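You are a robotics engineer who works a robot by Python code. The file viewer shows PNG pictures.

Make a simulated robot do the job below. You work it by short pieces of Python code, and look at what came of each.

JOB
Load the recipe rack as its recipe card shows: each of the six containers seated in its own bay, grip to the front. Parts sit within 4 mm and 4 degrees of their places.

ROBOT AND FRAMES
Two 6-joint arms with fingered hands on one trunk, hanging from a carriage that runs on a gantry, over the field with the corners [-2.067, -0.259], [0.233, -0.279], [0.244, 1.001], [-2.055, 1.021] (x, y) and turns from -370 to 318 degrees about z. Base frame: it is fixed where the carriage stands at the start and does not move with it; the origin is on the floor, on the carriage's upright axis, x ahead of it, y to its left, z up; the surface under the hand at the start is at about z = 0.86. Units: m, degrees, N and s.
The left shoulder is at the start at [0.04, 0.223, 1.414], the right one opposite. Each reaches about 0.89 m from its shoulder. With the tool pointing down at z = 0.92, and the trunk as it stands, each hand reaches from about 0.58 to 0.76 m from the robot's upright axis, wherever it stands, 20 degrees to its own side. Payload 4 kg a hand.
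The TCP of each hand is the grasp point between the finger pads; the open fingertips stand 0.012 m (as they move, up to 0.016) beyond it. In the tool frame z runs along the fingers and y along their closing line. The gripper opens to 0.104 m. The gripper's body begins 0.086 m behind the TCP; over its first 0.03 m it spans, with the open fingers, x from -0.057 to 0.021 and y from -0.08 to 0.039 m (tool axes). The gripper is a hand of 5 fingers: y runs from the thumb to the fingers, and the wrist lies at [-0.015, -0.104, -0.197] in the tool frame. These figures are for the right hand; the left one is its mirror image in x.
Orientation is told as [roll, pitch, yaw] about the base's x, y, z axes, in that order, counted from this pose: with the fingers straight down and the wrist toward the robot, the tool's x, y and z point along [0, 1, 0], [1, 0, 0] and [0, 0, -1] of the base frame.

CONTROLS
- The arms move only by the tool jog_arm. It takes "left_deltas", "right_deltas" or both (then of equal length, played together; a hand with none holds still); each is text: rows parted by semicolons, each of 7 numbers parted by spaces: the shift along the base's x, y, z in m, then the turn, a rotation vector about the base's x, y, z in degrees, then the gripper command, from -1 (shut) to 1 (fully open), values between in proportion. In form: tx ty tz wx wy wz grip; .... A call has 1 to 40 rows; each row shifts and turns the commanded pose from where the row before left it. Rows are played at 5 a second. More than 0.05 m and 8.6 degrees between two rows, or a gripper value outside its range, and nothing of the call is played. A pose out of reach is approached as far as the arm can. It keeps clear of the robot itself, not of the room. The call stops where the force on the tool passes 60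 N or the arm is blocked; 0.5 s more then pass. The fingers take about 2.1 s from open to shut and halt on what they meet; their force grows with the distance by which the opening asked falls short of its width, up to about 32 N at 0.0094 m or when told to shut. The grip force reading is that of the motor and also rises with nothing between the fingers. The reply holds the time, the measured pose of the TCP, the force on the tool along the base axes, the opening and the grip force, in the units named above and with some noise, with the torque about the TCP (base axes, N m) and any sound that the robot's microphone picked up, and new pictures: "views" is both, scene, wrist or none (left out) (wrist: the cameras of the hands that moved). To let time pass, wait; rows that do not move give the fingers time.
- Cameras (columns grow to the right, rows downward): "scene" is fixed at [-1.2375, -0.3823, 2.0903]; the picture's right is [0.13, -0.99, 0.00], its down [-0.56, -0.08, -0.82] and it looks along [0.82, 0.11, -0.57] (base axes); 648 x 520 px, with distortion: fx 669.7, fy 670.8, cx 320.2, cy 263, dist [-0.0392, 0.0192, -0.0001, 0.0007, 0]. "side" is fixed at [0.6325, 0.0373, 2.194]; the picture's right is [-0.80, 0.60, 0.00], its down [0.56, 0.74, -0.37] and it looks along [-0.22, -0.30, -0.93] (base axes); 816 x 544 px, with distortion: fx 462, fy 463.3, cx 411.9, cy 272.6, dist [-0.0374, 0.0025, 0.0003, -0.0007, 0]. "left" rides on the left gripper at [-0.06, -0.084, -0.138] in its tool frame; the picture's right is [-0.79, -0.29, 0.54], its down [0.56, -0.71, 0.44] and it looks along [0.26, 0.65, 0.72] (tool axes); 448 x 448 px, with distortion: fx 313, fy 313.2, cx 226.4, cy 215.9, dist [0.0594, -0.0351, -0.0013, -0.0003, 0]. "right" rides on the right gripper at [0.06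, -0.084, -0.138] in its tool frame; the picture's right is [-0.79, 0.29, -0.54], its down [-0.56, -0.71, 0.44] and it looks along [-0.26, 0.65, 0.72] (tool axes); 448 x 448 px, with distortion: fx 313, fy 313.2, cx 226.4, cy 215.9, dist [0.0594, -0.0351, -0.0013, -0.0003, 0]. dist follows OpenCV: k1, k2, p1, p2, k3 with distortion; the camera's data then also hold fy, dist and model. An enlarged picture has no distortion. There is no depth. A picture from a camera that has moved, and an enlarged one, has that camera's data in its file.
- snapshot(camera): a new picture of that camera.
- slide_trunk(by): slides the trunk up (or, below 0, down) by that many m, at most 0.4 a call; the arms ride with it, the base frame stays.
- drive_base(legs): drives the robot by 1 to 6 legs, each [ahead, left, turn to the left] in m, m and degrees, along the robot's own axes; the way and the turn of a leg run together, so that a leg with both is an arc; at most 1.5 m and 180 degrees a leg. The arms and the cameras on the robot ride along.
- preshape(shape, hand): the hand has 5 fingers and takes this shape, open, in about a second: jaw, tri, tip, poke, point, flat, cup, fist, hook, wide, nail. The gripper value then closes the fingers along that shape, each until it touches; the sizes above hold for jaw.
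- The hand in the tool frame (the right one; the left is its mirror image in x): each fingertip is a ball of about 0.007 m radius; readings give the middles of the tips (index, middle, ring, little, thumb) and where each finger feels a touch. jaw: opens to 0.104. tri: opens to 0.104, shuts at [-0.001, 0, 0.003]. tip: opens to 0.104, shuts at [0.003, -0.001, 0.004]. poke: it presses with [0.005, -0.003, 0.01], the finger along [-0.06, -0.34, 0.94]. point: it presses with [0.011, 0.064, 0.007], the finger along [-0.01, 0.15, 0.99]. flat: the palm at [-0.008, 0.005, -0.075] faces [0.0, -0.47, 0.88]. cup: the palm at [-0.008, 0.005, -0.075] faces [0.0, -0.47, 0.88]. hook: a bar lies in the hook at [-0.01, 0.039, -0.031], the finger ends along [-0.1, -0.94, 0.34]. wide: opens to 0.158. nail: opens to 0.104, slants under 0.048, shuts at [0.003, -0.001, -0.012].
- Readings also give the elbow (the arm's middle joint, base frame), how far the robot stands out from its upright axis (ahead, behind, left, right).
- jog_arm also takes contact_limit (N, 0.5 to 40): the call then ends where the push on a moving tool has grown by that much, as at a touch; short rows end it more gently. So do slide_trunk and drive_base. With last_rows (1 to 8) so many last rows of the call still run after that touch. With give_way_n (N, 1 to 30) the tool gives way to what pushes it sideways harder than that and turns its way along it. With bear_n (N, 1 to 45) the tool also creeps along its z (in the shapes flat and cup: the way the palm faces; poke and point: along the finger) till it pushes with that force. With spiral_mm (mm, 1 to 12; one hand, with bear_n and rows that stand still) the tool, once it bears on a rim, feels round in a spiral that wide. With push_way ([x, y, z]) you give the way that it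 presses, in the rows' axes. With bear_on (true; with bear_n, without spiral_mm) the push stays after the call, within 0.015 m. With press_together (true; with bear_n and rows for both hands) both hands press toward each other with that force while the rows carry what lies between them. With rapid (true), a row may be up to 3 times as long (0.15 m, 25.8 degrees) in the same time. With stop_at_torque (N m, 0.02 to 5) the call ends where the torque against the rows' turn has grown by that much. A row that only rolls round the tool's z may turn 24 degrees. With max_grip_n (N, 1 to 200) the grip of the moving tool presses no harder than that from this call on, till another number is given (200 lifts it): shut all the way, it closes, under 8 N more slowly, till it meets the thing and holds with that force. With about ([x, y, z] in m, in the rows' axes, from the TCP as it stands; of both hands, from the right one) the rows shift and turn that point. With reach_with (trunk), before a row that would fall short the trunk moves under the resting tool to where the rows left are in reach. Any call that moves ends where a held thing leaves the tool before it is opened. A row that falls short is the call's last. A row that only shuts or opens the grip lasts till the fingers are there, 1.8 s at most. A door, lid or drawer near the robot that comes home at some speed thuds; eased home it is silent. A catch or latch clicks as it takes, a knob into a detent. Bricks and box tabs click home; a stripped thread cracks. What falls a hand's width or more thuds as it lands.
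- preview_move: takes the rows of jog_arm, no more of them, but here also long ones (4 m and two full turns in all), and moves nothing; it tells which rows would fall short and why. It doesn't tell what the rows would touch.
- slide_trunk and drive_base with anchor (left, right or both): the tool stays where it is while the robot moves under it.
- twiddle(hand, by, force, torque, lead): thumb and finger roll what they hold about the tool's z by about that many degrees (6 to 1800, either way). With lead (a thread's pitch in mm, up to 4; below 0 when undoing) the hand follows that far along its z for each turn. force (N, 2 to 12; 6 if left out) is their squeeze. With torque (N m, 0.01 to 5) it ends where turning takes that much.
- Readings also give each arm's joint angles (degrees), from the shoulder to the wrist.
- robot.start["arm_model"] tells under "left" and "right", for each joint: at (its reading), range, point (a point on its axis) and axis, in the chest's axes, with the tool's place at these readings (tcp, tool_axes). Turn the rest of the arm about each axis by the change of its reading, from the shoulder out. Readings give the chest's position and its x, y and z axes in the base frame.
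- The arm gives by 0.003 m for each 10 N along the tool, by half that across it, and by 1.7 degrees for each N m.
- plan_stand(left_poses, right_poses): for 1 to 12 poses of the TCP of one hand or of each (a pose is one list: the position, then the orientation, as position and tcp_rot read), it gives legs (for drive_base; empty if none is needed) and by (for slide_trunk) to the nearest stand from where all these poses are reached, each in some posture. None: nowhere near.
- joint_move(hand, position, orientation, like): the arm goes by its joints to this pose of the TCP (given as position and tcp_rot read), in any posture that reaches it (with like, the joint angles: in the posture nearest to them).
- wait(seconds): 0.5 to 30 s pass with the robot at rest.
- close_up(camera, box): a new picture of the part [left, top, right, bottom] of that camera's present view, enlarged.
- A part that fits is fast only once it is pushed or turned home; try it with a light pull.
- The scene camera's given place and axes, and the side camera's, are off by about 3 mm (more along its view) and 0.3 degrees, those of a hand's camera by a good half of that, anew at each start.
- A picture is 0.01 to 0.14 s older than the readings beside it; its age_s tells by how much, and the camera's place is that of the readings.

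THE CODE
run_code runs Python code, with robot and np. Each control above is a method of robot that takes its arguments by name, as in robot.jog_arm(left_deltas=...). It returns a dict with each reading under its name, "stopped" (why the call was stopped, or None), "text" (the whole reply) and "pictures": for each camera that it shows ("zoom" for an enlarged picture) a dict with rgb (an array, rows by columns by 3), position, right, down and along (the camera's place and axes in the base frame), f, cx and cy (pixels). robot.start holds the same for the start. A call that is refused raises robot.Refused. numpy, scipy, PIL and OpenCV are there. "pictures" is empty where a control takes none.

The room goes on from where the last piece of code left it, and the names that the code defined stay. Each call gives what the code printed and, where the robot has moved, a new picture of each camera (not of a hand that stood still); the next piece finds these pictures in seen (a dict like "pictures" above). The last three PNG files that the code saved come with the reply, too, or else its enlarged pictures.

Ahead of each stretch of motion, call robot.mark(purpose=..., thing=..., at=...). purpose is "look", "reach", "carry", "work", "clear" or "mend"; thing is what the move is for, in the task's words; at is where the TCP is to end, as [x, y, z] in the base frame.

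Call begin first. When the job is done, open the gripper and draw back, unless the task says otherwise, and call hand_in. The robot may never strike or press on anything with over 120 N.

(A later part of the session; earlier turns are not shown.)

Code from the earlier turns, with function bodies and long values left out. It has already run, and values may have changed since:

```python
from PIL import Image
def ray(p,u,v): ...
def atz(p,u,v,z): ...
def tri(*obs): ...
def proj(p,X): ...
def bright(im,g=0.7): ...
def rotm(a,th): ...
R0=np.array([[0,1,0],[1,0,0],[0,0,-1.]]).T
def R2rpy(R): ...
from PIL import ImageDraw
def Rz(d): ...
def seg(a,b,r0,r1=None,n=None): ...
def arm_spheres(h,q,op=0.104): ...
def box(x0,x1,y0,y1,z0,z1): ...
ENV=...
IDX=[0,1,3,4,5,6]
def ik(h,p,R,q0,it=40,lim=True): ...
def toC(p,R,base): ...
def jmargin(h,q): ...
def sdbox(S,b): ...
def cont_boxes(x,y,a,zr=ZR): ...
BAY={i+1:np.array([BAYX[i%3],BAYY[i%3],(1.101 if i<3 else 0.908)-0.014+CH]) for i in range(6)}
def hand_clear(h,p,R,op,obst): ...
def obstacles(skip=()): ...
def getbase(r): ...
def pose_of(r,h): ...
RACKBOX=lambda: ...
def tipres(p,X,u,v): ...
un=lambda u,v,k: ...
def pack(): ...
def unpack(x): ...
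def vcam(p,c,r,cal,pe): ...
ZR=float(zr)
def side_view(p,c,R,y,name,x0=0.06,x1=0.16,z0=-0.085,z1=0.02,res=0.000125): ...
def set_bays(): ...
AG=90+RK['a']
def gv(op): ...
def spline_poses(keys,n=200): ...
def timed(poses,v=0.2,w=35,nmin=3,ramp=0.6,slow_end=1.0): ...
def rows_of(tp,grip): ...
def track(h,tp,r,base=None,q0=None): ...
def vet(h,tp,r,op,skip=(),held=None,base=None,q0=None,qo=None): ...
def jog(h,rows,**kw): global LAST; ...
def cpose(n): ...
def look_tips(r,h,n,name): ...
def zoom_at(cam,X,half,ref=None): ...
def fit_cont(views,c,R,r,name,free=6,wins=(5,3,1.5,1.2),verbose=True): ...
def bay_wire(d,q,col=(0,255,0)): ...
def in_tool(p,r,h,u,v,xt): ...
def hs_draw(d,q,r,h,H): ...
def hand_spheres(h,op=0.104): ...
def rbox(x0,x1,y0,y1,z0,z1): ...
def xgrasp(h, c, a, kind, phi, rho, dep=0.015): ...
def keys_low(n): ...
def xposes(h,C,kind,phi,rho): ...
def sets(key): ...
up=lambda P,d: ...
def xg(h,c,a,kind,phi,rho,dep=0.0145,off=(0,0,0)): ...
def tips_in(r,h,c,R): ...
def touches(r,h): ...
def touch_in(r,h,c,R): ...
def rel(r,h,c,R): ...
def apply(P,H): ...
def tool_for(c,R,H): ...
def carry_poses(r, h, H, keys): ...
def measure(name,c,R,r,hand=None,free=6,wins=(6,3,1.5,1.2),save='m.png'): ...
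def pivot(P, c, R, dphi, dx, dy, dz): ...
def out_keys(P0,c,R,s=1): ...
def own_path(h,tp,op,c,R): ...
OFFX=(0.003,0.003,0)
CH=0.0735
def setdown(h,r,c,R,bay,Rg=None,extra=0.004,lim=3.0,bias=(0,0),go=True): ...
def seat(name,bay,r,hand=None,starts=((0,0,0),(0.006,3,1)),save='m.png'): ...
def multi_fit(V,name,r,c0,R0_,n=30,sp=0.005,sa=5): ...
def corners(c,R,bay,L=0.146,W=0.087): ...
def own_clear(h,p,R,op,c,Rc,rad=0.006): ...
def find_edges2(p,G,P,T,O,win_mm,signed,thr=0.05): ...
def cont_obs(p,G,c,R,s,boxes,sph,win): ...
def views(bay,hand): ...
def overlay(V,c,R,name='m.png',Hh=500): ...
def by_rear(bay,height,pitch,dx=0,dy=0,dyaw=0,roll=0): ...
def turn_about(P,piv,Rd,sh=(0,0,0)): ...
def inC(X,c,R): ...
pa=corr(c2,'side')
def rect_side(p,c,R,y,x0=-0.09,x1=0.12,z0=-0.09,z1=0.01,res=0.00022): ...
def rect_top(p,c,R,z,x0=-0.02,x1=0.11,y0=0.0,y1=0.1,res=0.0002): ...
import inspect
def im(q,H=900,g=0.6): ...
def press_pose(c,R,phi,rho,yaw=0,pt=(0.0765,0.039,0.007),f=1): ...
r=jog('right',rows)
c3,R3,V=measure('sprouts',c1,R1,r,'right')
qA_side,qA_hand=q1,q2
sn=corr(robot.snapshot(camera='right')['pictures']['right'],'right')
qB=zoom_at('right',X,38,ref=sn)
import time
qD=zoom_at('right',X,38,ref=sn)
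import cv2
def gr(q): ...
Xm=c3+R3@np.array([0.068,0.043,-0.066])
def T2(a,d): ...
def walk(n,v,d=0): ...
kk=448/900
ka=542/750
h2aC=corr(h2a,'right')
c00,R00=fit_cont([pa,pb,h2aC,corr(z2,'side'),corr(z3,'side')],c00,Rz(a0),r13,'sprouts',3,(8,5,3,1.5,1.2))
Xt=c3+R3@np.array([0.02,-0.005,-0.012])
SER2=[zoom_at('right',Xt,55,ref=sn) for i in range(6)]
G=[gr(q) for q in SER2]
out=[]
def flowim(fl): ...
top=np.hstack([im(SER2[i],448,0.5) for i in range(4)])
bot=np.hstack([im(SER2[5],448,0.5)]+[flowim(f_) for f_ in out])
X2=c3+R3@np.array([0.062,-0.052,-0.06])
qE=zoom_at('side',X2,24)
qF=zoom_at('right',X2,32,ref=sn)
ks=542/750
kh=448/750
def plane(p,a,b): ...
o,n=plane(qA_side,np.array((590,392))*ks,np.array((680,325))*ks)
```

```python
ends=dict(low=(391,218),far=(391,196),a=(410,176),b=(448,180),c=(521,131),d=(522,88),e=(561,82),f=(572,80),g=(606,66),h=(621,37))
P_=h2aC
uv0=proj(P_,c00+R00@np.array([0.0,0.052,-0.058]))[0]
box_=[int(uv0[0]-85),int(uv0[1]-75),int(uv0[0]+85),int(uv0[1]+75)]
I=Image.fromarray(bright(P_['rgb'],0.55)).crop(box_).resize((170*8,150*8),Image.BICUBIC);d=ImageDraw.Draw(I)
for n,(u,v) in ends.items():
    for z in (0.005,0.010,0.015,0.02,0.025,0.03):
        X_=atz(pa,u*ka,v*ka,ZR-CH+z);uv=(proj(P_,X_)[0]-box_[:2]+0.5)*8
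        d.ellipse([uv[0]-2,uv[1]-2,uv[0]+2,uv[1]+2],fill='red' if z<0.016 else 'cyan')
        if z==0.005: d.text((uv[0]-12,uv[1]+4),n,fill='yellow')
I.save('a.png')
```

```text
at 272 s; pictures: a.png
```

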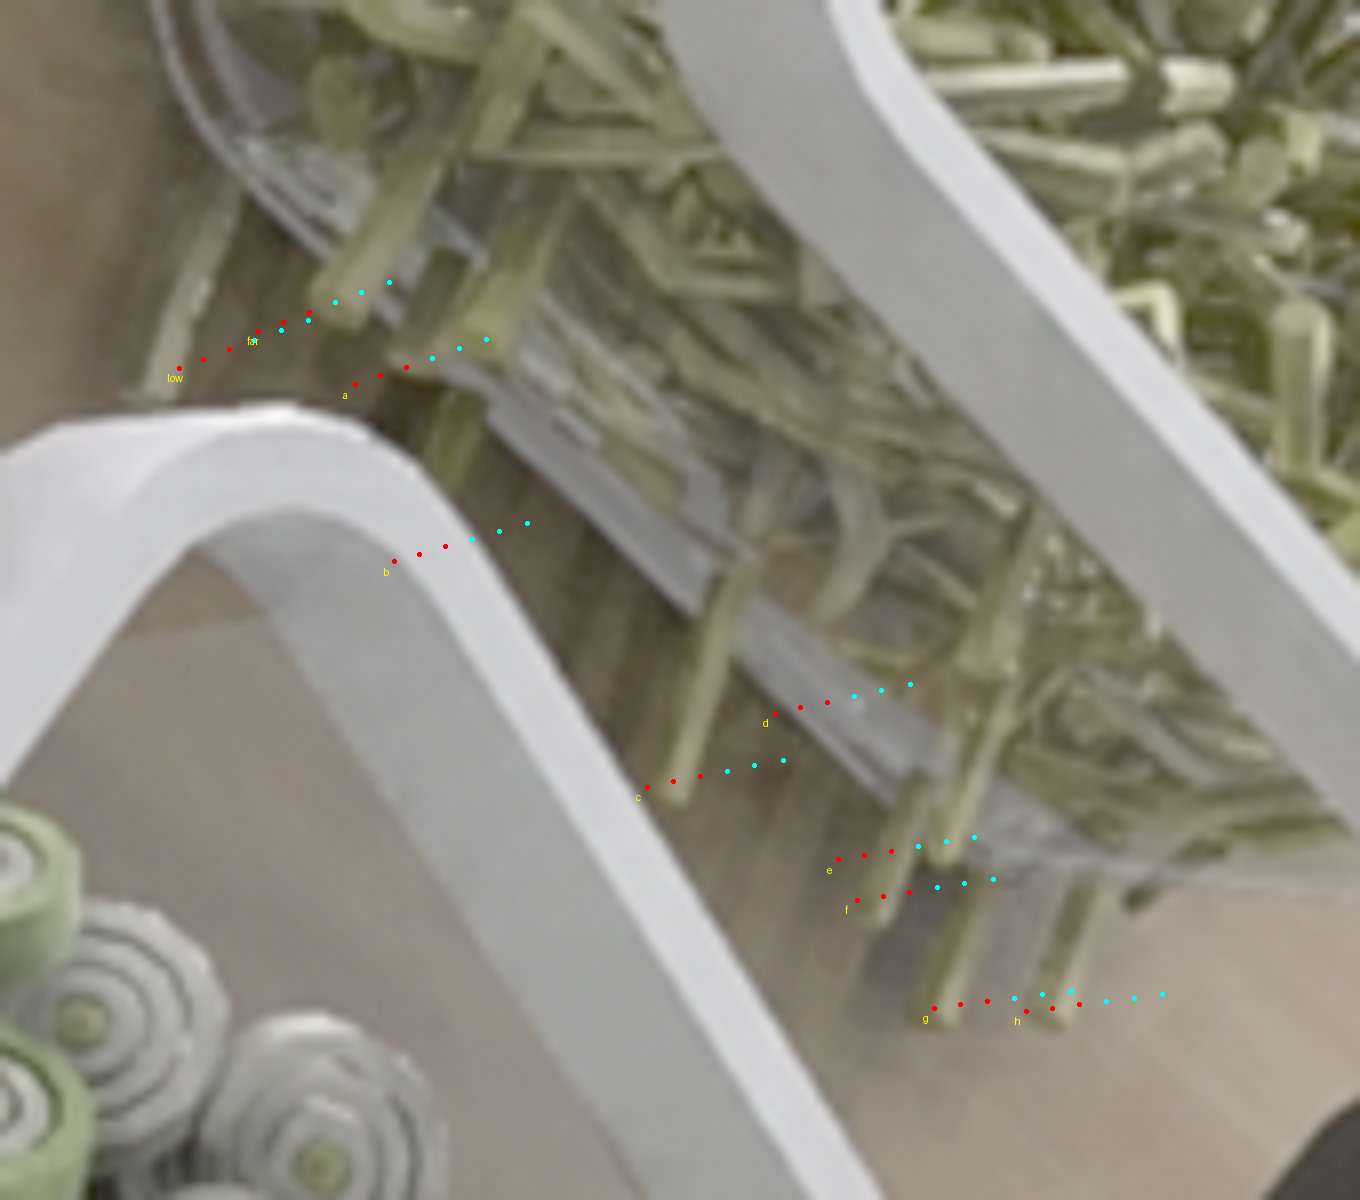

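```python
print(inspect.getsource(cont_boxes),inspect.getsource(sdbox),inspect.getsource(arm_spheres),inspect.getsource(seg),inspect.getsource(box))
def point_spheres():
    S=[]
    S+=seg([0.011,0.063,0.0],[0.011,0.060,-0.017],0.007,0.0085)+seg([0.011,0.060,-0.017],[0.011,0.053,-0.043],0.0085,0.0095)+seg([0.011,0.053,-0.043],[0.011,0.03,-0.082],0.0095)
    for x,mcp,pip,dip,tip in[(-0.01,(0.034,-0.082),(0.028,-0.033),(-0.004,-0.033),(-0.007,-0.054)),(-0.029,(0.03,-0.081),(0.024,-0.036),(-0.004,-0.036),(-0.007,-0.056)),(-0.048,(0.02,-0.083),(0.015,-0.047),(-0.004,-0.049),(-0.01,-0.062))]:
        S+=seg([x,*mcp],[x,*pip],0.009)+seg([x,*pip],[x+0.002,*dip],0.009,0.008)+seg([x+0.002,*dip],[x+0.004,*tip],0.008)
    S+=seg([0.005,-0.005,-0.02],[0.015,-0.02,-0.03],0.0085,0.01)+seg([0.015,-0.02,-0.03],[0.012,-0.03,-0.06],0.01,0.012)+seg([0.012,-0.03,-0.06],[0.002,-0.04,-0.10],0.014,0.016)
    H=hand_spheres('right',0.104);S=np.vstack([np.array(S),H[H[:,2]<-0.086]])
    return S
PS=point_spheres();tipP=np.array([0.011,0.063,0.0])
def cboxes(c,R,n):
    o={}
    o[n+'body']=(c+R@[0,0,-CH/2],np.array([0.074,0.0445,CH/2]),R)
    o[n+'rim']=(c+R@[0,0,-0.006],np.array([0.081,0.0515,0.006]),R)
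    o[n+'bar']=(c+R@[0.104,0,-0.006],np.array([0.024,0.0108,0.0063]),R)
    o[n+'leg']=(c+R@[0.1255,0,-0.033],np.array([0.008,0.0108,0.033]),R@rotm([0,1,0],-0.166))
    o[n+'post']=(c+R@[0.085,0,-0.025],np.array([0.008,0.0108,0.025]),R)
    return o
OB={k:v for k,v in ENV.items() if k in('table','upp','uppp','low','lowp','p2')}
OB.update(cboxes(c3,R3,'S'));OB.update(cboxes(np.array([0.3162,-0.4002,0.970]),Rz(89.8),'O'))
res=[];b=getbase(r);q0=np.array(r['right_joint angles'])
for phi in range(15,60,5):
  for rho in range(-60,41,10):
    for yaw in range(-60,41,10):
        Rt=Rz(-90.6+yaw)@rotm([0,1,0],np.radians(-phi))@rotm([1,0,0],np.radians(rho))@R0
        m=1;w=None
        for t in([0.369,-0.331,0.918],[0.381,-0.331,0.916]):
            p=np.array(t)-Rt@tipP;W_=PS.copy();W_[:,:3]=PS[:,:3]@Rt.T+p
            for k_,bx in OB.items():
                v=sdbox(W_[3:] if k_ in('low','Obody','Sbody') else W_,bx).min()
                if v<m:m=v;w=k_
        if m>-0.002:
            q,e=ik('right',*toC(p,Rt,b),q0);cam=p+Rt@[0.06,-0.084,-0.138]
            res.append((m,phi,rho,yaw,w,e,jmargin('right',q),np.round(q[IDX]),np.round(cam,3)))
res.sort(key=lambda t:-t[0])
for t in res[:30]: print('%.4f'%t[0],*t[1:5],'%.4f %.0f'%t[5:7],*t[7:])
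```

```text
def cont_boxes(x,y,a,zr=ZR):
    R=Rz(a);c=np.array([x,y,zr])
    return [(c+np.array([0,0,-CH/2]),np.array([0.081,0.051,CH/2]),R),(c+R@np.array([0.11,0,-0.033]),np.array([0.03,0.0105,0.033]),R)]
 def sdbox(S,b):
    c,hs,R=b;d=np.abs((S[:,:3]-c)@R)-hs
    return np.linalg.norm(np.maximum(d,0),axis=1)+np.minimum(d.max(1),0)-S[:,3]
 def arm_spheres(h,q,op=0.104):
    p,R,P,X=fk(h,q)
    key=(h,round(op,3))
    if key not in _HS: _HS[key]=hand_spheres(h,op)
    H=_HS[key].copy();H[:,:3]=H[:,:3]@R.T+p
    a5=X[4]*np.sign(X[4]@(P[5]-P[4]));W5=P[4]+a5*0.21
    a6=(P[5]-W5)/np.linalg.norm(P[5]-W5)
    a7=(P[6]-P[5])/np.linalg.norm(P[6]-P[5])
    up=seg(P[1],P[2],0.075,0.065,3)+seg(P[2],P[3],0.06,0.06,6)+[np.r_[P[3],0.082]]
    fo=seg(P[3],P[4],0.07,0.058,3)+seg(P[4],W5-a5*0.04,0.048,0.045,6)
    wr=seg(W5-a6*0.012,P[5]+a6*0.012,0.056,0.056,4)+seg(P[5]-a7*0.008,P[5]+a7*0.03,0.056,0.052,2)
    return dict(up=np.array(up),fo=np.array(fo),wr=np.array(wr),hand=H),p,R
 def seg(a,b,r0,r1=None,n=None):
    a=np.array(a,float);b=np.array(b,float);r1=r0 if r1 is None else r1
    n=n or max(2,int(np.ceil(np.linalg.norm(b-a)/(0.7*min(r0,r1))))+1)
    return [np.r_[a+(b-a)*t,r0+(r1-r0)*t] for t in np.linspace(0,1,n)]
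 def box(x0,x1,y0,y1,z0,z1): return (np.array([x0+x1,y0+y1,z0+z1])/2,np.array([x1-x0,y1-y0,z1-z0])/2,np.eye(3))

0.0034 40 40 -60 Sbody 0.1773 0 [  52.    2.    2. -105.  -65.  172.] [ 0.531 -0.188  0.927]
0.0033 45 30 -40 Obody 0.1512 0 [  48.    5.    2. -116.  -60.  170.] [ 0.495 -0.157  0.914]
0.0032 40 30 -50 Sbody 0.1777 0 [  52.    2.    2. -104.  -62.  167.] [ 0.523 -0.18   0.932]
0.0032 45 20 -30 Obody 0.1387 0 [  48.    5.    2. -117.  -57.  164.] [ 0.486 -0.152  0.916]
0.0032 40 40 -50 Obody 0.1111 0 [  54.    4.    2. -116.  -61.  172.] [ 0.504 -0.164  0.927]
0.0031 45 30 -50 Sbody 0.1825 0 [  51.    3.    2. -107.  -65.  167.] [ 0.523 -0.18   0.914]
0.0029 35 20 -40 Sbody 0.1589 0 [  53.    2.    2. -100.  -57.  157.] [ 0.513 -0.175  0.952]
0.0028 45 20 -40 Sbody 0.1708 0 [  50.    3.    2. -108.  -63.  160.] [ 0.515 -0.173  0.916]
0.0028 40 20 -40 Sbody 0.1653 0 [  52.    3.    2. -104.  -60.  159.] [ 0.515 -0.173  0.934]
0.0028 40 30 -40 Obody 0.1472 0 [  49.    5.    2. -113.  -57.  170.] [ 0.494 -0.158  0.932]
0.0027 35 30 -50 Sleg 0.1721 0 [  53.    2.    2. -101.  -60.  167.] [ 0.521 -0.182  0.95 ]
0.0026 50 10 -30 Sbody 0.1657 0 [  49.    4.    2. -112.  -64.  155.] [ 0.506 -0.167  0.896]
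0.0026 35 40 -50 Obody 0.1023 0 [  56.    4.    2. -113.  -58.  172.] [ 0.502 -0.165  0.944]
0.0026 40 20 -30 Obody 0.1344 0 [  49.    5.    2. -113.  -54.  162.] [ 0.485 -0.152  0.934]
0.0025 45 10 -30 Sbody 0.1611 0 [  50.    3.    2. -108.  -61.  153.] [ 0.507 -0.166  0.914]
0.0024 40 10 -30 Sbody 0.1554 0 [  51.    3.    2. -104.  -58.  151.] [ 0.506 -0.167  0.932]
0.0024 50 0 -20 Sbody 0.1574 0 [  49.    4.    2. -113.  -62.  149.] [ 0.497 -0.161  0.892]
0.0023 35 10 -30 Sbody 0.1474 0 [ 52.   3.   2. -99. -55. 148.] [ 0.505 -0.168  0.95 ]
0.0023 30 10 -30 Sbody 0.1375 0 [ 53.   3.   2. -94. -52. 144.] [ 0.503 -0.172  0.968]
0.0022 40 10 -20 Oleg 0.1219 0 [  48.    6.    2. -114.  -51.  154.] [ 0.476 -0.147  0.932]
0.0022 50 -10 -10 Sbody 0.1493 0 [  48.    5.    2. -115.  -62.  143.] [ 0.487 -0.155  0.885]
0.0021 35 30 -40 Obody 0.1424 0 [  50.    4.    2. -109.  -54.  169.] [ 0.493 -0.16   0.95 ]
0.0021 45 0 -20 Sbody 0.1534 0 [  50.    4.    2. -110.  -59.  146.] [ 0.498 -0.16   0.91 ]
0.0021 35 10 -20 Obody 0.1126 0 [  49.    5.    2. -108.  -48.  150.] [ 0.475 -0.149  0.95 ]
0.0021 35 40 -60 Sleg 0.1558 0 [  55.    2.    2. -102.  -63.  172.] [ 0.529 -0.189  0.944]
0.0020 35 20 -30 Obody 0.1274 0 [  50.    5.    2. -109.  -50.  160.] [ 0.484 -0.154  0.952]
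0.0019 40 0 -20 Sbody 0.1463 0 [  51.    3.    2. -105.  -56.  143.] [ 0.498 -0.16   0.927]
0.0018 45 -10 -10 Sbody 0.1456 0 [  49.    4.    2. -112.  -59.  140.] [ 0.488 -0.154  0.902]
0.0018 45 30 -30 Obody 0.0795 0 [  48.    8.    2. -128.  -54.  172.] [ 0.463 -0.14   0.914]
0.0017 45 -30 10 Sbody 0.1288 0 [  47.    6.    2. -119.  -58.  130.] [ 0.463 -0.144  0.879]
at 272 s; pictures: none, as the robot has not moved
```

```python
t0=time.time()
r=robot.wait(seconds=30);print(time.time()-t0,r['t'])
r=robot.wait(seconds=30);print(time.time()-t0,r['t']);LAST=r
c4_,R4_,V=measure('sprouts',c3,R3,r,None,save=None); print(c4_-BAY[4]); corners(c4_,R4_,4)
qG=zoom_at('right',Xm,38,ref=sn);qH=zoom_at('right',c3+R3@np.array([0.06,-0.035,-0.058]),45,ref=sn)
Image.fromarray(np.hstack([im(qH,900,0.5),im(qG,900,0.5)])).save('a.png')
```

```text
109.71618723869324 304.4
218.04748797416687 334.9
sprouts c [ 0.4399 -0.4025  0.9744] roll,pitch(+=nose up),heading [ 3.12  0.03 89.76] n [48, 12] med [0.09, 0.34]
[ 0.0056 -0.0016  0.0043]
    rear -x over the edge by x -3.8 y -4.5, height 6.7
    rear +x over the edge by x -1.3 y -3.9, height 2.0
    nose -x over the edge by x -4.7 y -0.6, height 6.8
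    nose +x over the edge by x -0.4 y -1.1, height 2.0
at 338 s; pictures: scene, side, a.png
```

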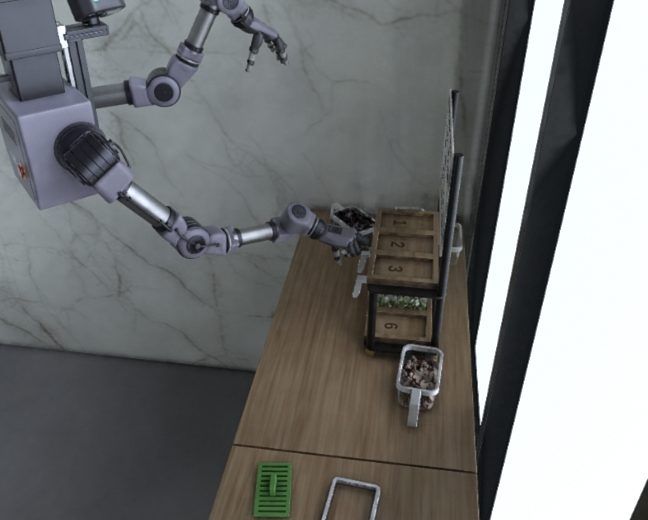

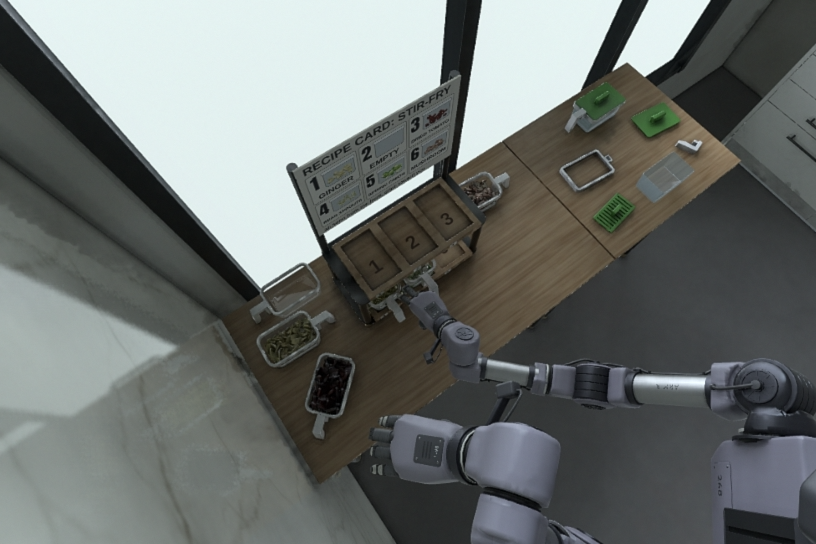

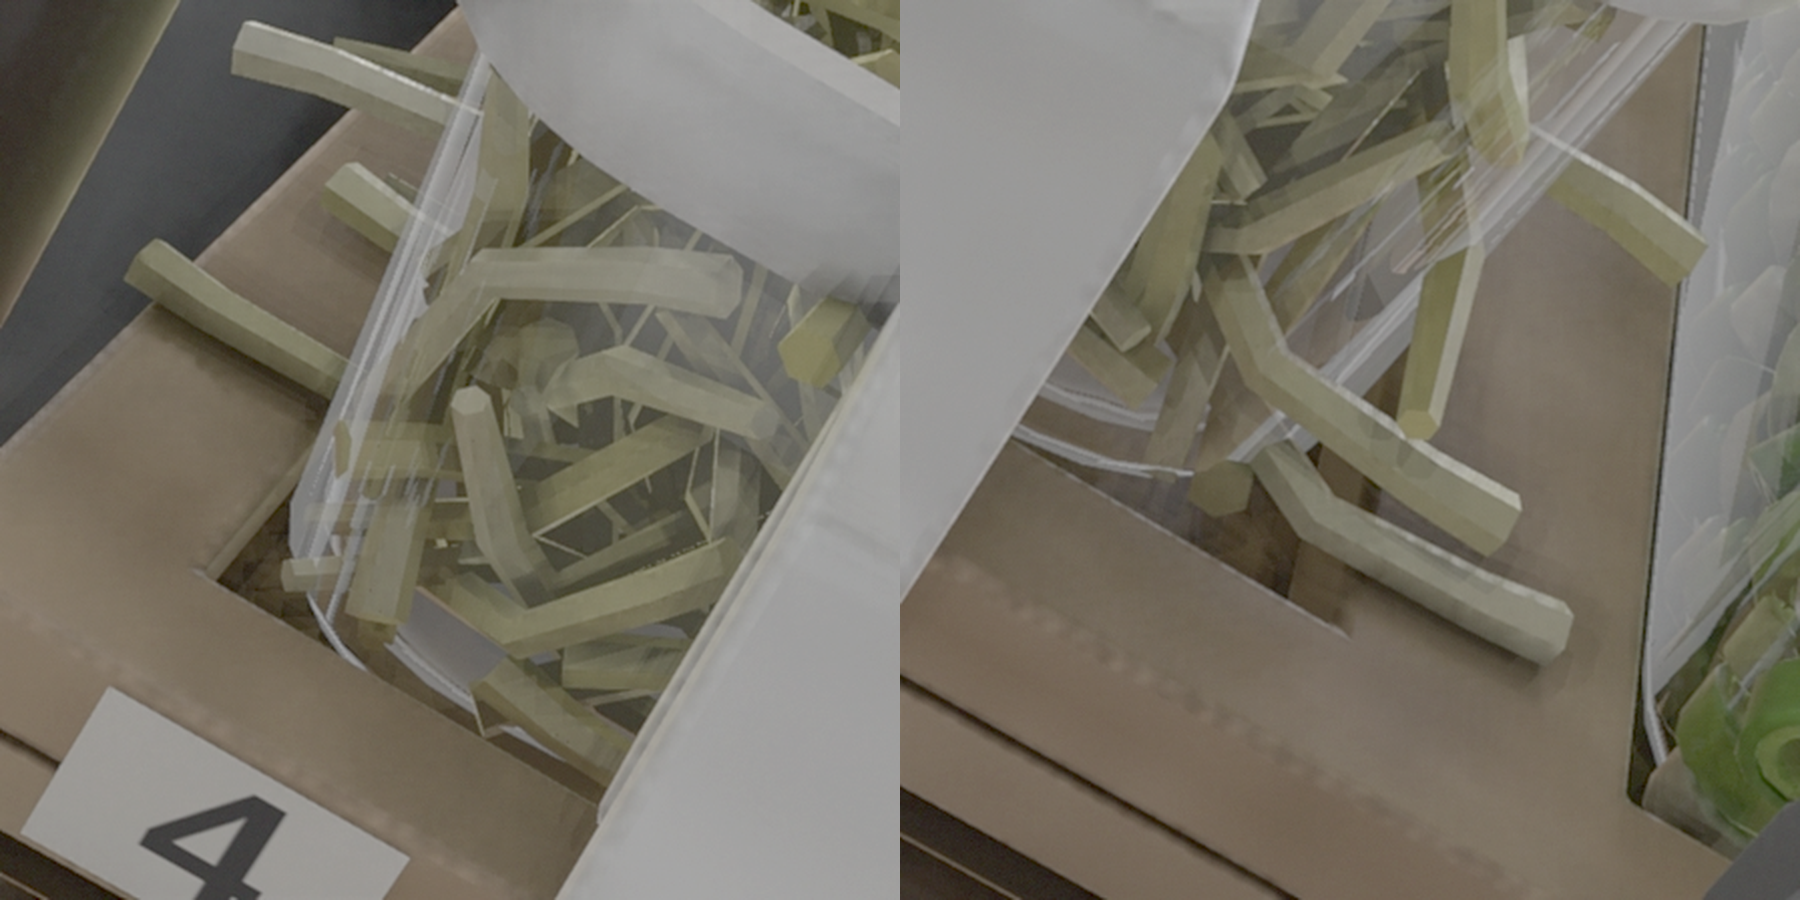

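```python
def crop(q,X,half,k,g=0.5,enh=True):
    uv=proj(q,X)[0];b_=[int(uv[0]-half),int(uv[1]-half),int(uv[0]+half),int(uv[1]+half)]
    I=Image.fromarray(bright(q['rgb'],g)).crop(b_).resize((2*half*k,2*half*k),Image.BICUBIC)
    a=np.array(I).astype(float)
    if enh: a=np.clip((a-a.mean())*2.0+125,0,255)
    return a.astype(np.uint8),b_
Xk=np.array([0.394,-0.332,0.909])
a,bA=crop(qA_hand,Xk,78,4);b_,bB=crop(qB,Xk,104,3);c_,bS=crop(qA_side,Xk,104,3)
Image.fromarray(np.hstack([a,b_,c_])).save('a.png');print(bA,bB,bS)
```

```text
[136, 215, 292, 371] [82, 223, 290, 431] [311, 185, 519, 393]
at 338 s; pictures: a.png
```

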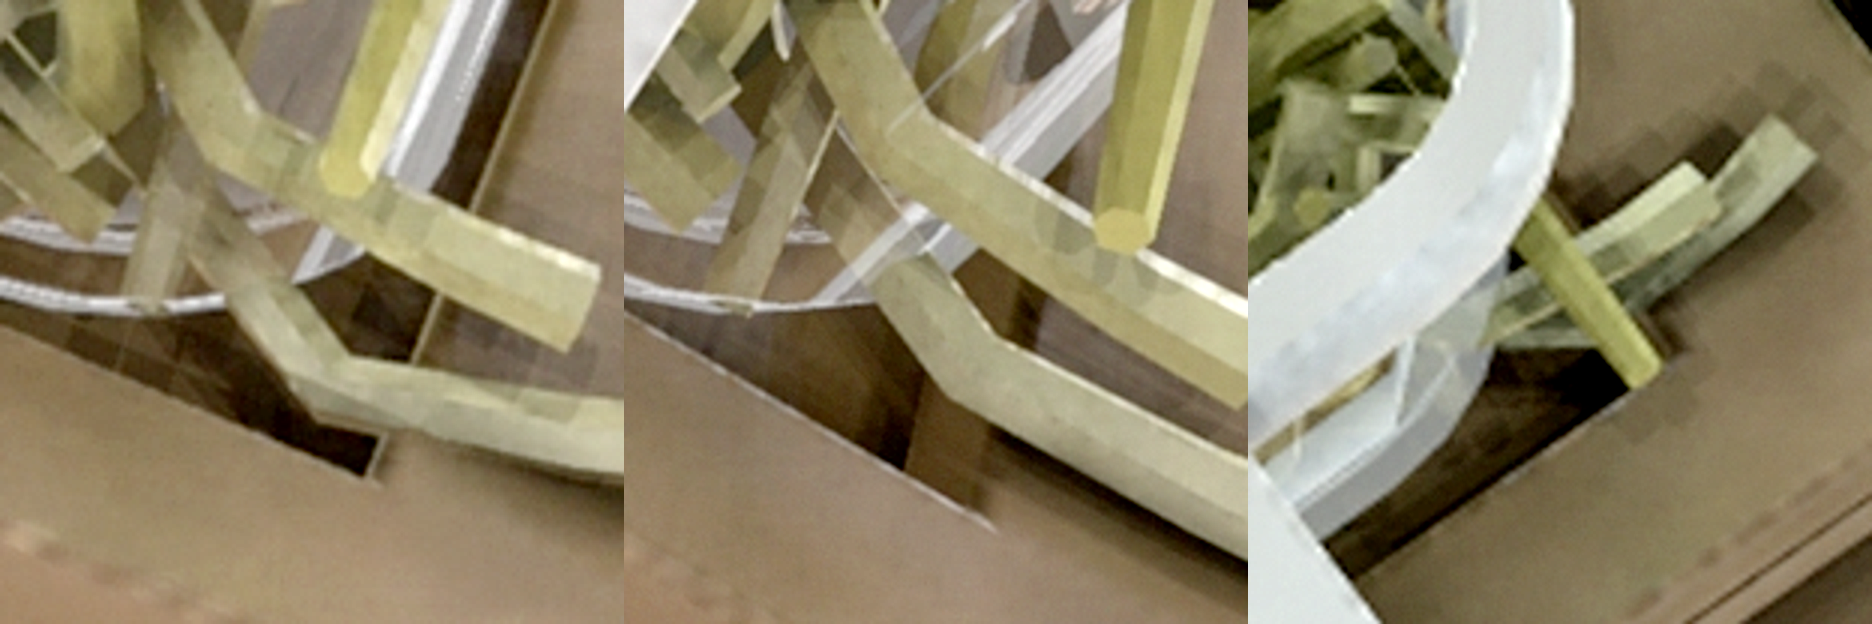

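```python
Xk=c3+R3@np.array([0.035,0.036,-0.0735])
a,bA=crop(qA_hand,Xk,90,5);b_,bB=crop(qB,Xk,112,4)
def grid(img,q,bx,k):
    I=Image.fromarray(img);d=ImageDraw.Draw(I)
    for x in (0.06,0.04,0.02,0.0,-0.02):
        for y in (0.043,0.033):
            uv=(proj(q,c3+R3@np.array([x,y,-CH]))[0]-bx[:2]+0.5)*k
            d.ellipse([uv[0]-2,uv[1]-2,uv[0]+2,uv[1]+2],fill='red')
            if y>0.04:d.text((uv[0]+5,uv[1]),'%.2f'%x,fill='red')
    return np.array(I)
Image.fromarray(np.hstack([grid(a,qA_hand,bA,5)[:896],grid(b_,qB,bB,4)])).save('a.png');print(bA,bB)
```

```text
[135, 116, 315, 296] [60, 76, 284, 300]
at 338 s; pictures: a.png
```

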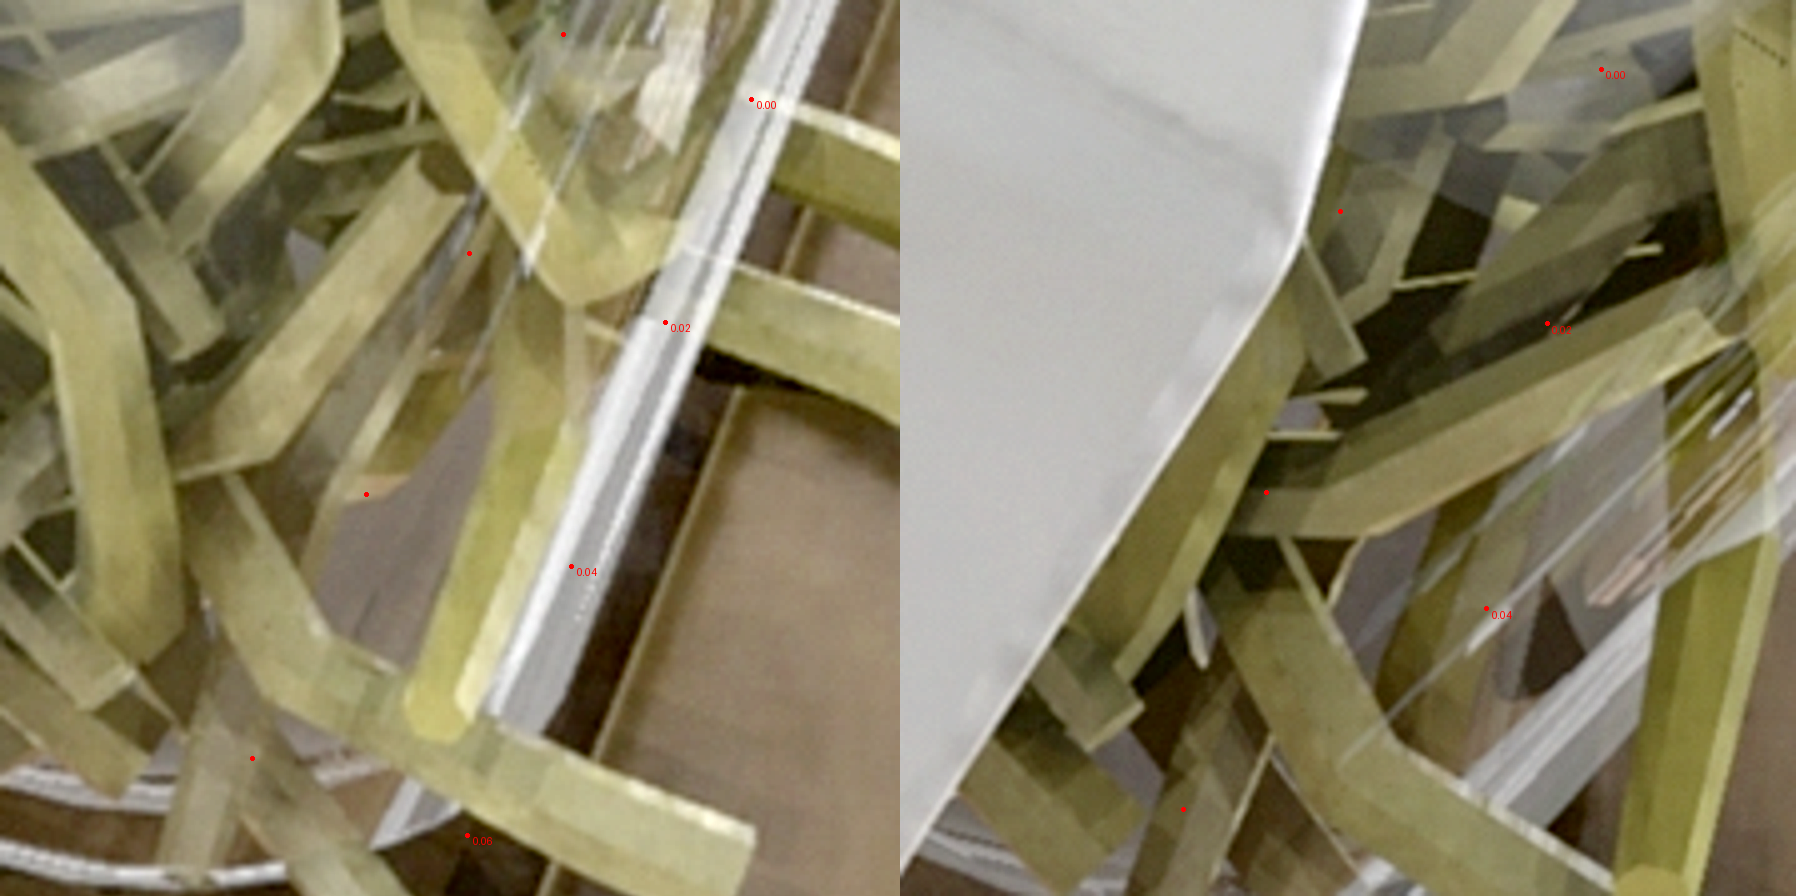

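```python
cS,RS=(c3+c4_)/2,Rz(89.9)@rotm([1,0,0],np.radians(3.3))
G_=xg('right',cS,RS,'X',16,-2,dep=0.0135,off=(0,0,0))
print(G_[0],R2rpy(G_[1]))
P0=pose_of(r,'right')
ok_=out_keys(G_,cS,RS,s=0)
K=[P0,pivot(G_,cS,RS,7,0.003,0.004,0.024),ok_[0],G_]
tp=timed(spline_poses(K),v=0.07,w=22)
vet('right',tp,r,0.086,skip=('sprouts',));own_path('right',tp,0.086,cS,RS)
for op in (0.07,0.055,0.048):
    a_,b_,_=own_clear('right',*G_,op,cS,RS);print(op,np.round(np.sort(a_)[:6]*1000,1),np.round(np.sort(b_)[:4]*1000,1))
Hs=(G_[1].T@(cS-G_[0]),G_[1].T@RS)
b4=BAY[4];zi=b4[2]+0.03
K2=[G_,tool_for([b4[0]+0.001,b4[1],zi-0.008],Rz(AG),Hs),tool_for([b4[0]+0.001,b4[1]+0.02,zi],Rz(AG),Hs),tool_for([b4[0]+0.001,-0.26,zi],Rz(AG),Hs),tool_for([b4[0]-0.005,-0.2,zi],Rz(AG),Hs)]
tp2=timed(spline_poses(K2),v=0.12,w=20)
Q=vet('right',tp2,r,0.048,skip=('sprouts',),held=Hs)
print(np.round(Q[::3][:,IDX]))
```

```text
[ 0.44   -0.2975  0.9547] [ -5.4327 -15.9728 -89.1543]
rows 9 ikerr 0.0724 maxstep 13 qend [ 61.   4.   2. -71. -34.  93.] {'right hand': (-0.021, 'upp', 9), 'right arm': (0.089, 'upp', 9), 'right trunk': (0.108, '', 0), 'right jm': (0.0, '', 7), 'arm-arm': (0.206, '', 9)}
  own [13 13 11 10 12 15 11 10  9  9]
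0.07 [3.1 3.3 4.2 4.4 5.1 5.8] [2.  3.2 4.4 5.5]
0.055 [-4.1 -4.  -2.5 -2.4 -1.1 -0.7] [-4.8 -2.8 -0.9  1.1]
0.048 [-7.5 -7.3 -5.7 -5.6 -4.1 -3.8] [-7.9 -5.7 -3.6 -2. ]
rows 13 ikerr 0.0724 maxstep 24 qend [ 17. -15.  78. -57. -62.  56.] {'right hand': (-0.02, 'upp', 0), 'right arm': (0.088, 'upp', 1), 'right trunk': (0.067, '', 13), 'right jm': (0.0, '', 0), 'arm-arm': (0.206, '', 0)}
  load {'low': (-0.01, 0), 'p2': (0.011, 0), 'p4': (0.021, 0), 'lowp': (0.011, 0), 'onion0': (0.018, 2)}
[[ 61.   4.   2. -71. -34.  93.]
 [ 48.   2.  26. -51. -44.  71.]
 [ 34.  -3.  53. -48. -55.  61.]
 [ 24.  -9.  68. -52. -60.  58.]
 [ 17. -14.  77. -57. -62.  56.]]
at 338 s; pictures: none, as the robot has not moved
```

```python
b=getbase(r);q0=np.array(r['right_joint angles'])
for dz in (0,-0.05,-0.1):
  for rho in (2,7,12):
    G_=xg('right',cS,RS,'X',16,rho,dep=0.0135)
    bb=b+[0,0,0,dz];q,e=ik('right',*toC(*G_,bb),q0)
    a_,b_,H_=own_clear('right',*G_,0.048,cS,RS);m=(H_[:,0]<-0.02)
    print(dz,rho,'%.4f'%e,np.round(q[IDX]),'ring',round(a_[m].min()*1000,1),hand_clear('right',*G_,0.048,obstacles(('sprouts',))),hand_clear('right',*up(G_,0.03),0.048,obstacles(('sprouts',))))
```

```text
0 2 0.0388 [ 59.   4.   2. -69. -31.  92.] ring 13.4 (0.0183, 'upp') (-0.0054, 'upp')
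0 7 0.0000 [ 50.   4.  16. -54. -32.  79.] ring 10.7 (0.0191, 'upp') (-0.005, 'upp')
0 12 0.0000 [ 46.   5.  25. -46. -30.  74.] ring 7.8 (0.0205, 'upp') (-0.0054, 'upp')
-0.05 2 0.0000 [ 49.   3.  30. -46. -45.  64.] ring 13.4 (0.0183, 'upp') (-0.0054, 'upp')
-0.05 7 0.0000 [ 46.   4.  36. -40. -44.  61.] ring 10.7 (0.0191, 'upp') (-0.005, 'upp')
-0.05 12 0.0000 [ 43.   5.  41. -34. -42.  59.] ring 7.8 (0.0205, 'upp') (-0.0054, 'upp')
-0.1 2 0.0000 [ 48.   2.  42. -40. -53.  54.] ring 13.4 (0.0183, 'upp') (-0.0054, 'upp')
-0.1 7 0.0000 [ 46.   3.  47. -34. -52.  53.] ring 10.7 (0.0191, 'upp') (-0.005, 'upp')
-0.1 12 0.0000 [ 43.   5.  52. -29. -50.  52.] ring 7.8 (0.0205, 'upp') (-0.0054, 'upp')
at 338 s; pictures: none, as the robot has not moved
```

```python
G_=xg('right',cS,RS,'X',19,9,dep=0.0135)
P0=pose_of(r,'right')
K=[P0,pivot(G_,cS,RS,5,0.003,0.006,0.027),pivot(G_,cS,RS,3,0.001,0.001,0.013),G_]
tp=timed(spline_poses(K),v=0.07,w=22)
Q=vet('right',tp,r,0.086,skip=('sprouts',));own_path('right',tp,0.086,cS,RS)
Hs=(G_[1].T@(cS-G_[0]),G_[1].T@RS)
K2=[G_,tool_for([b4[0]+0.001,b4[1],b4[2]+0.022],Rz(AG),Hs),tool_for([b4[0]+0.001,b4[1]+0.02,b4[2]+0.028],Rz(AG),Hs),tool_for([b4[0]+0.001,-0.3,b4[2]+0.03],Rz(AG),Hs),tool_for([b4[0]-0.003,-0.2,b4[2]+0.032],Rz(AG),Hs)]
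tp2=timed(spline_poses(K2),v=0.12,w=20)
Q2=vet('right',tp2,r,0.048,skip=('sprouts',),held=Hs,q0=Q[-1])
if np.abs(Q[-1][3])>8:
    robot.mark(purpose='mend',thing='bean sprouts container: take it again',at=list(map(float,G_[0])))
    r=jog('right',rows_of(tp,gv(0.086)),contact_limit=6)
    print(np.round(tips_in(r,'right',cS,RS),4))
```

```text
rows 9 ikerr 0.0000 maxstep 6 qend [ 47.   5.  21. -57. -30.  82.] {'right hand': (0.008, 'upp', 5), 'right arm': (0.096, 'upp', 9), 'right trunk': (0.108, '', 0), 'right jm': (19.053, '', 9), 'arm-arm': (0.249, '', 9)}
  own [13 12 11 10 12 14 11  8  8  8]
rows 13 ikerr 0.0000 maxstep 10 qend [ 11. -13.  84. -52. -52.  59.] {'right hand': (0.014, 'upp', 2), 'right arm': (0.096, 'upp', 0), 'right trunk': (0.072, '', 12), 'right jm': (9.875, '', 13), 'arm-arm': (0.249, '', 0)}
  load {'low': (-0.01, 0), 'p2': (0.011, 0), 'p4': (0.021, 0), 'lowp': (0.011, 0), 'onion0': (0.018, 2)}
t 342.1 stopped None base [0.2197, 0.5146, -47.2] chest [0.2189, 0.5143, 1.4117]
right p [0.4405, -0.2955, 0.9544] rot [5.1, -19.0, -88.7] F [-0.1, 0.6, 0.3] T [0.02, -0.03, -0.02] open 0.0857 grip 0.0 q [46.5, 4.5, 0.0, 21.2, -57.2, -30.5, 81.8]
[[ 0.0587 -0.0123 -0.0061]
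 [ 0.0573  0.0068 -0.0098]
 [ 0.1292  0.0326  0.0249]
 [ 0.1341  0.0494  0.029 ]
 [ 0.1555 -0.002  -0.0394]]
at 342 s; pictures: scene, right, side
```

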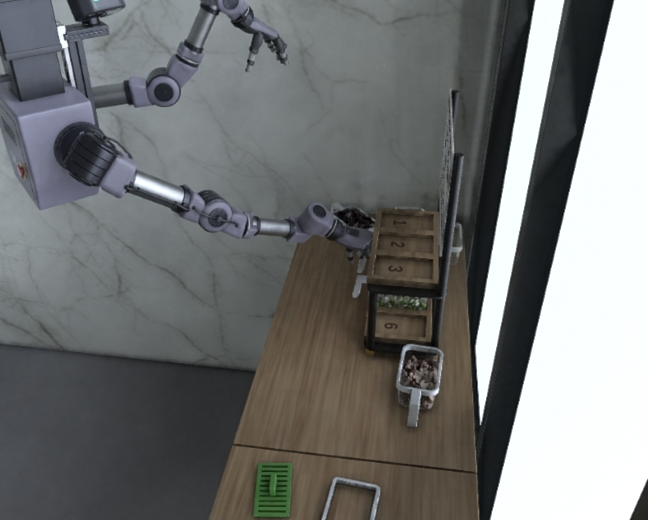

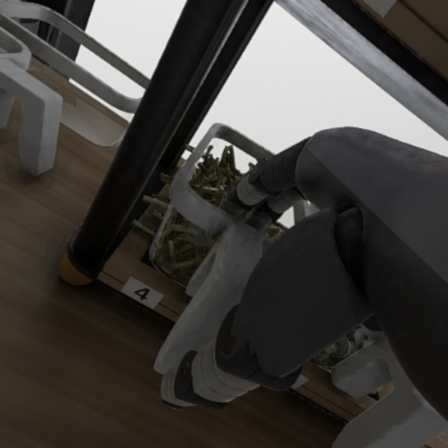

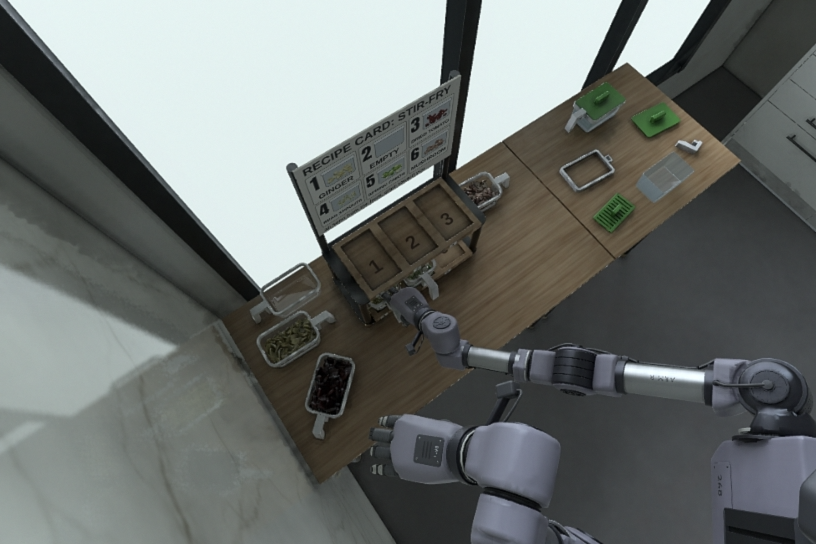

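```python
print(OFFX)
rows=['-0.0015 0 -0.0005 0 0 0 %.3f'%gv(0.075),'0 0 0 0 0 0 -1']
r=jog('right',rows)
print(np.round(tips_in(r,'right',cS,RS),4));print(touch_in(r,'right',cS,RS))
c,R,V=measure('sprouts',cS,RS,r,'right');print(c-BAY[4]);corners(c,R,4)
```

```text
(0.003, 0.003, 0)
t 347.4 stopped None base [0.2196, 0.5147, -47.2] chest [0.2186, 0.5144, 1.4117]
right p [0.4382, -0.2964, 0.9526] rot [5.3, -18.8, -88.9] F [-1.4, -1.1, 0.2] T [0.19, -0.04, -0.11] open 0.0482 grip 31.9 q [46.5, 4.6, 0.0, 21.3, -56.4, -30.6, 81.3]
[[ 0.0699 -0.0094 -0.0122]
 [ 0.0709  0.0097 -0.0156]
 [ 0.1313  0.0357  0.0292]
 [ 0.1341  0.0524  0.0305]
 [ 0.1384  0.0012 -0.036 ]]
[array([ 0.0743, -0.0092, -0.0127]), array([ 0.0739,  0.0097, -0.0158]), None, None, array([ 0.1339,  0.0004, -0.0367])]
sprouts c [ 0.4393 -0.4007  0.975 ] roll,pitch(+=nose up),heading [ 3.05  1.76 89.58] n [23, 5] med [0.1, 0.25]
[0.005  0.0001 0.0048]
    rear -x over the edge by x -3.5 y -4.7, height 5.0
    rear +x over the edge by x -1.6 y -4.6, height 0.4
    nose -x over the edge by x -3.9 y -0.4, height 9.5
    nose +x over the edge by x -1.2 y -0.5, height 4.9
at 350 s; pictures: scene, right, side, m.png
```

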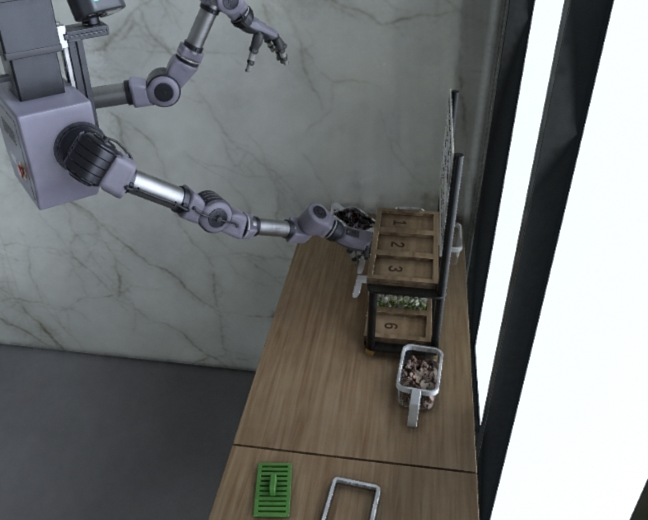

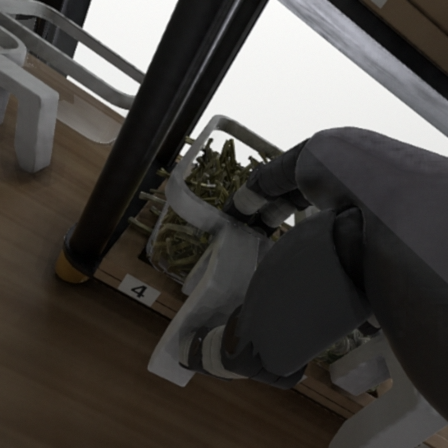

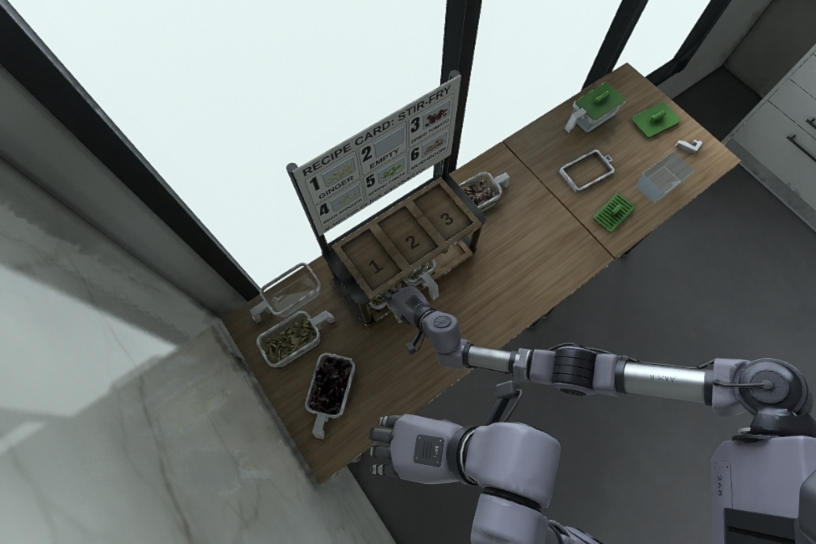

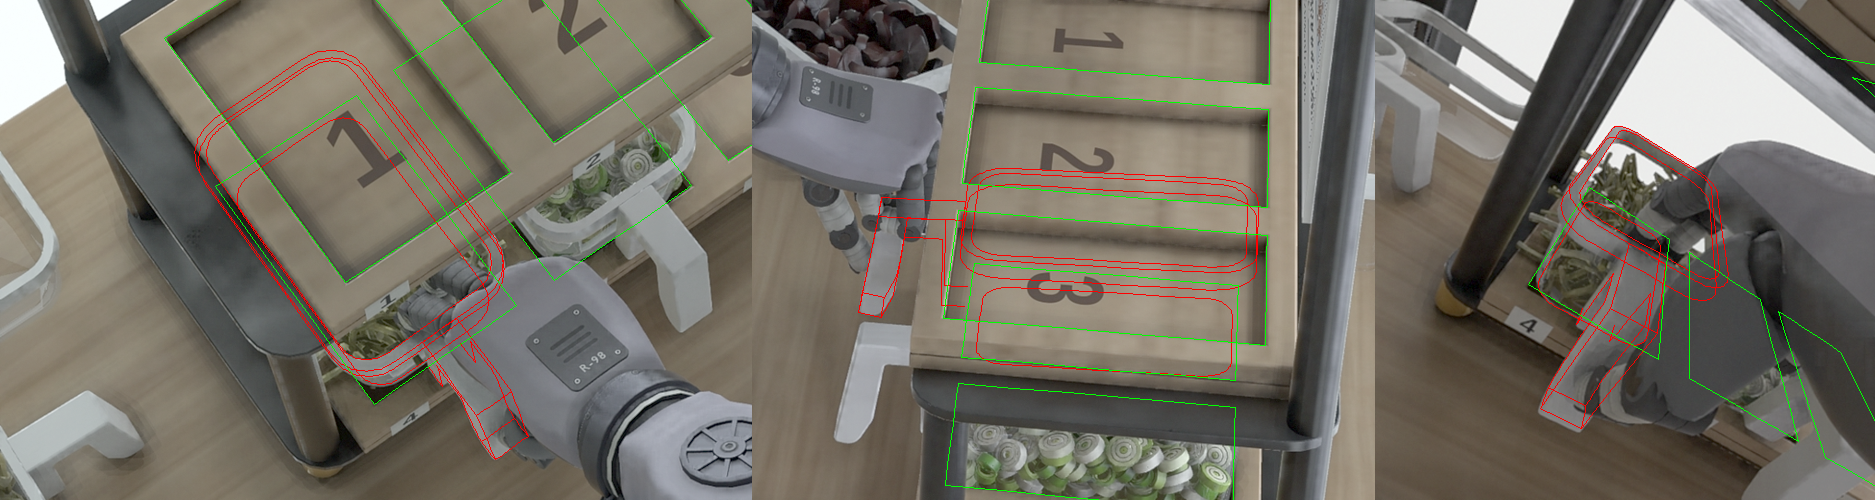

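```python
HELD=rel(r,'right',c,R);P0=pose_of(r,'right')
Rr_=lambda ro,pi=2:Rz(AG)@rotm([0,1,0],np.radians(pi))@rotm([1,0,0],np.radians(ro))
K2=[P0,tool_for([b4[0]+0.003,b4[1],b4[2]+0.025],Rr_(3,2.5),HELD),tool_for([b4[0]+0.003,b4[1]+0.02,b4[2]+0.031],Rr_(3,2.5),HELD),tool_for([b4[0]+0.003,-0.3,b4[2]+0.035],Rr_(3),HELD),tool_for([b4[0]+0.012,-0.215,b4[2]+0.04],Rr_(11),HELD)]
tp2=timed(spline_poses(K2),v=0.09,w=15)
Q2=vet('right',tp2,r,0.048,skip=('sprouts',),held=HELD)
robot.mark(purpose='mend',thing='bean sprouts container: lift it out to see what props it',at=list(map(float,tp2[-1][0])))
r=jog('right',rows_of(tp2,-1))
c,R=apply(pose_of(r,'right'),HELD)
c,R,V=measure('sprouts',c,R,r,'right',wins=(10,6,3,1.5,1.2))
qU=zoom_at('scene',c+R@[0,0.04,-0.065],45);qV=zoom_at('side',c+R@[0,0.02,-0.05],45)
Image.fromarray(im(qU,1300,0.6)).save('a.png');Image.fromarray(im(qV,1100,0.6)).save('b.png')
```

```text
rows 15 ikerr 0.0000 maxstep 8 qend [ 18. -14.  76. -57. -58.  54.] {'right hand': (0.01, 'upp', 3), 'right arm': (0.097, 'upp', 1), 'right trunk': (0.068, '', 15), 'right jm': (9.281, '', 15), 'arm-arm': (0.25, '', 0)}
  load {'low': (-0.011, 0), 'p2': (0.01, 0), 'p4': (0.022, 0), 'lowp': (0.01, 0), 'onion0': (0.019, 1)}
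t 354.3 stopped None base [0.2197, 0.5146, -47.2] chest [0.2187, 0.5145, 1.4117]
right p [0.4402, -0.1246, 0.9855] rot [-0.7, -18.6, -87.3] F [-0.4, -0.5, -2.5] T [0.26, -0.02, -0.03] open 0.0439 grip 32.1 q [19.3, -11.7, 0.0, 74.8, -54.4, -56.7, 55.1]
sprouts c [ 0.449  -0.2276  1.0124] roll,pitch(+=nose up),heading [ 8.1   3.26 92.53] n [55, 70] med [0.07, 0.34]
at 359 s; pictures: scene, right, side, m.png, a.png, b.png
```

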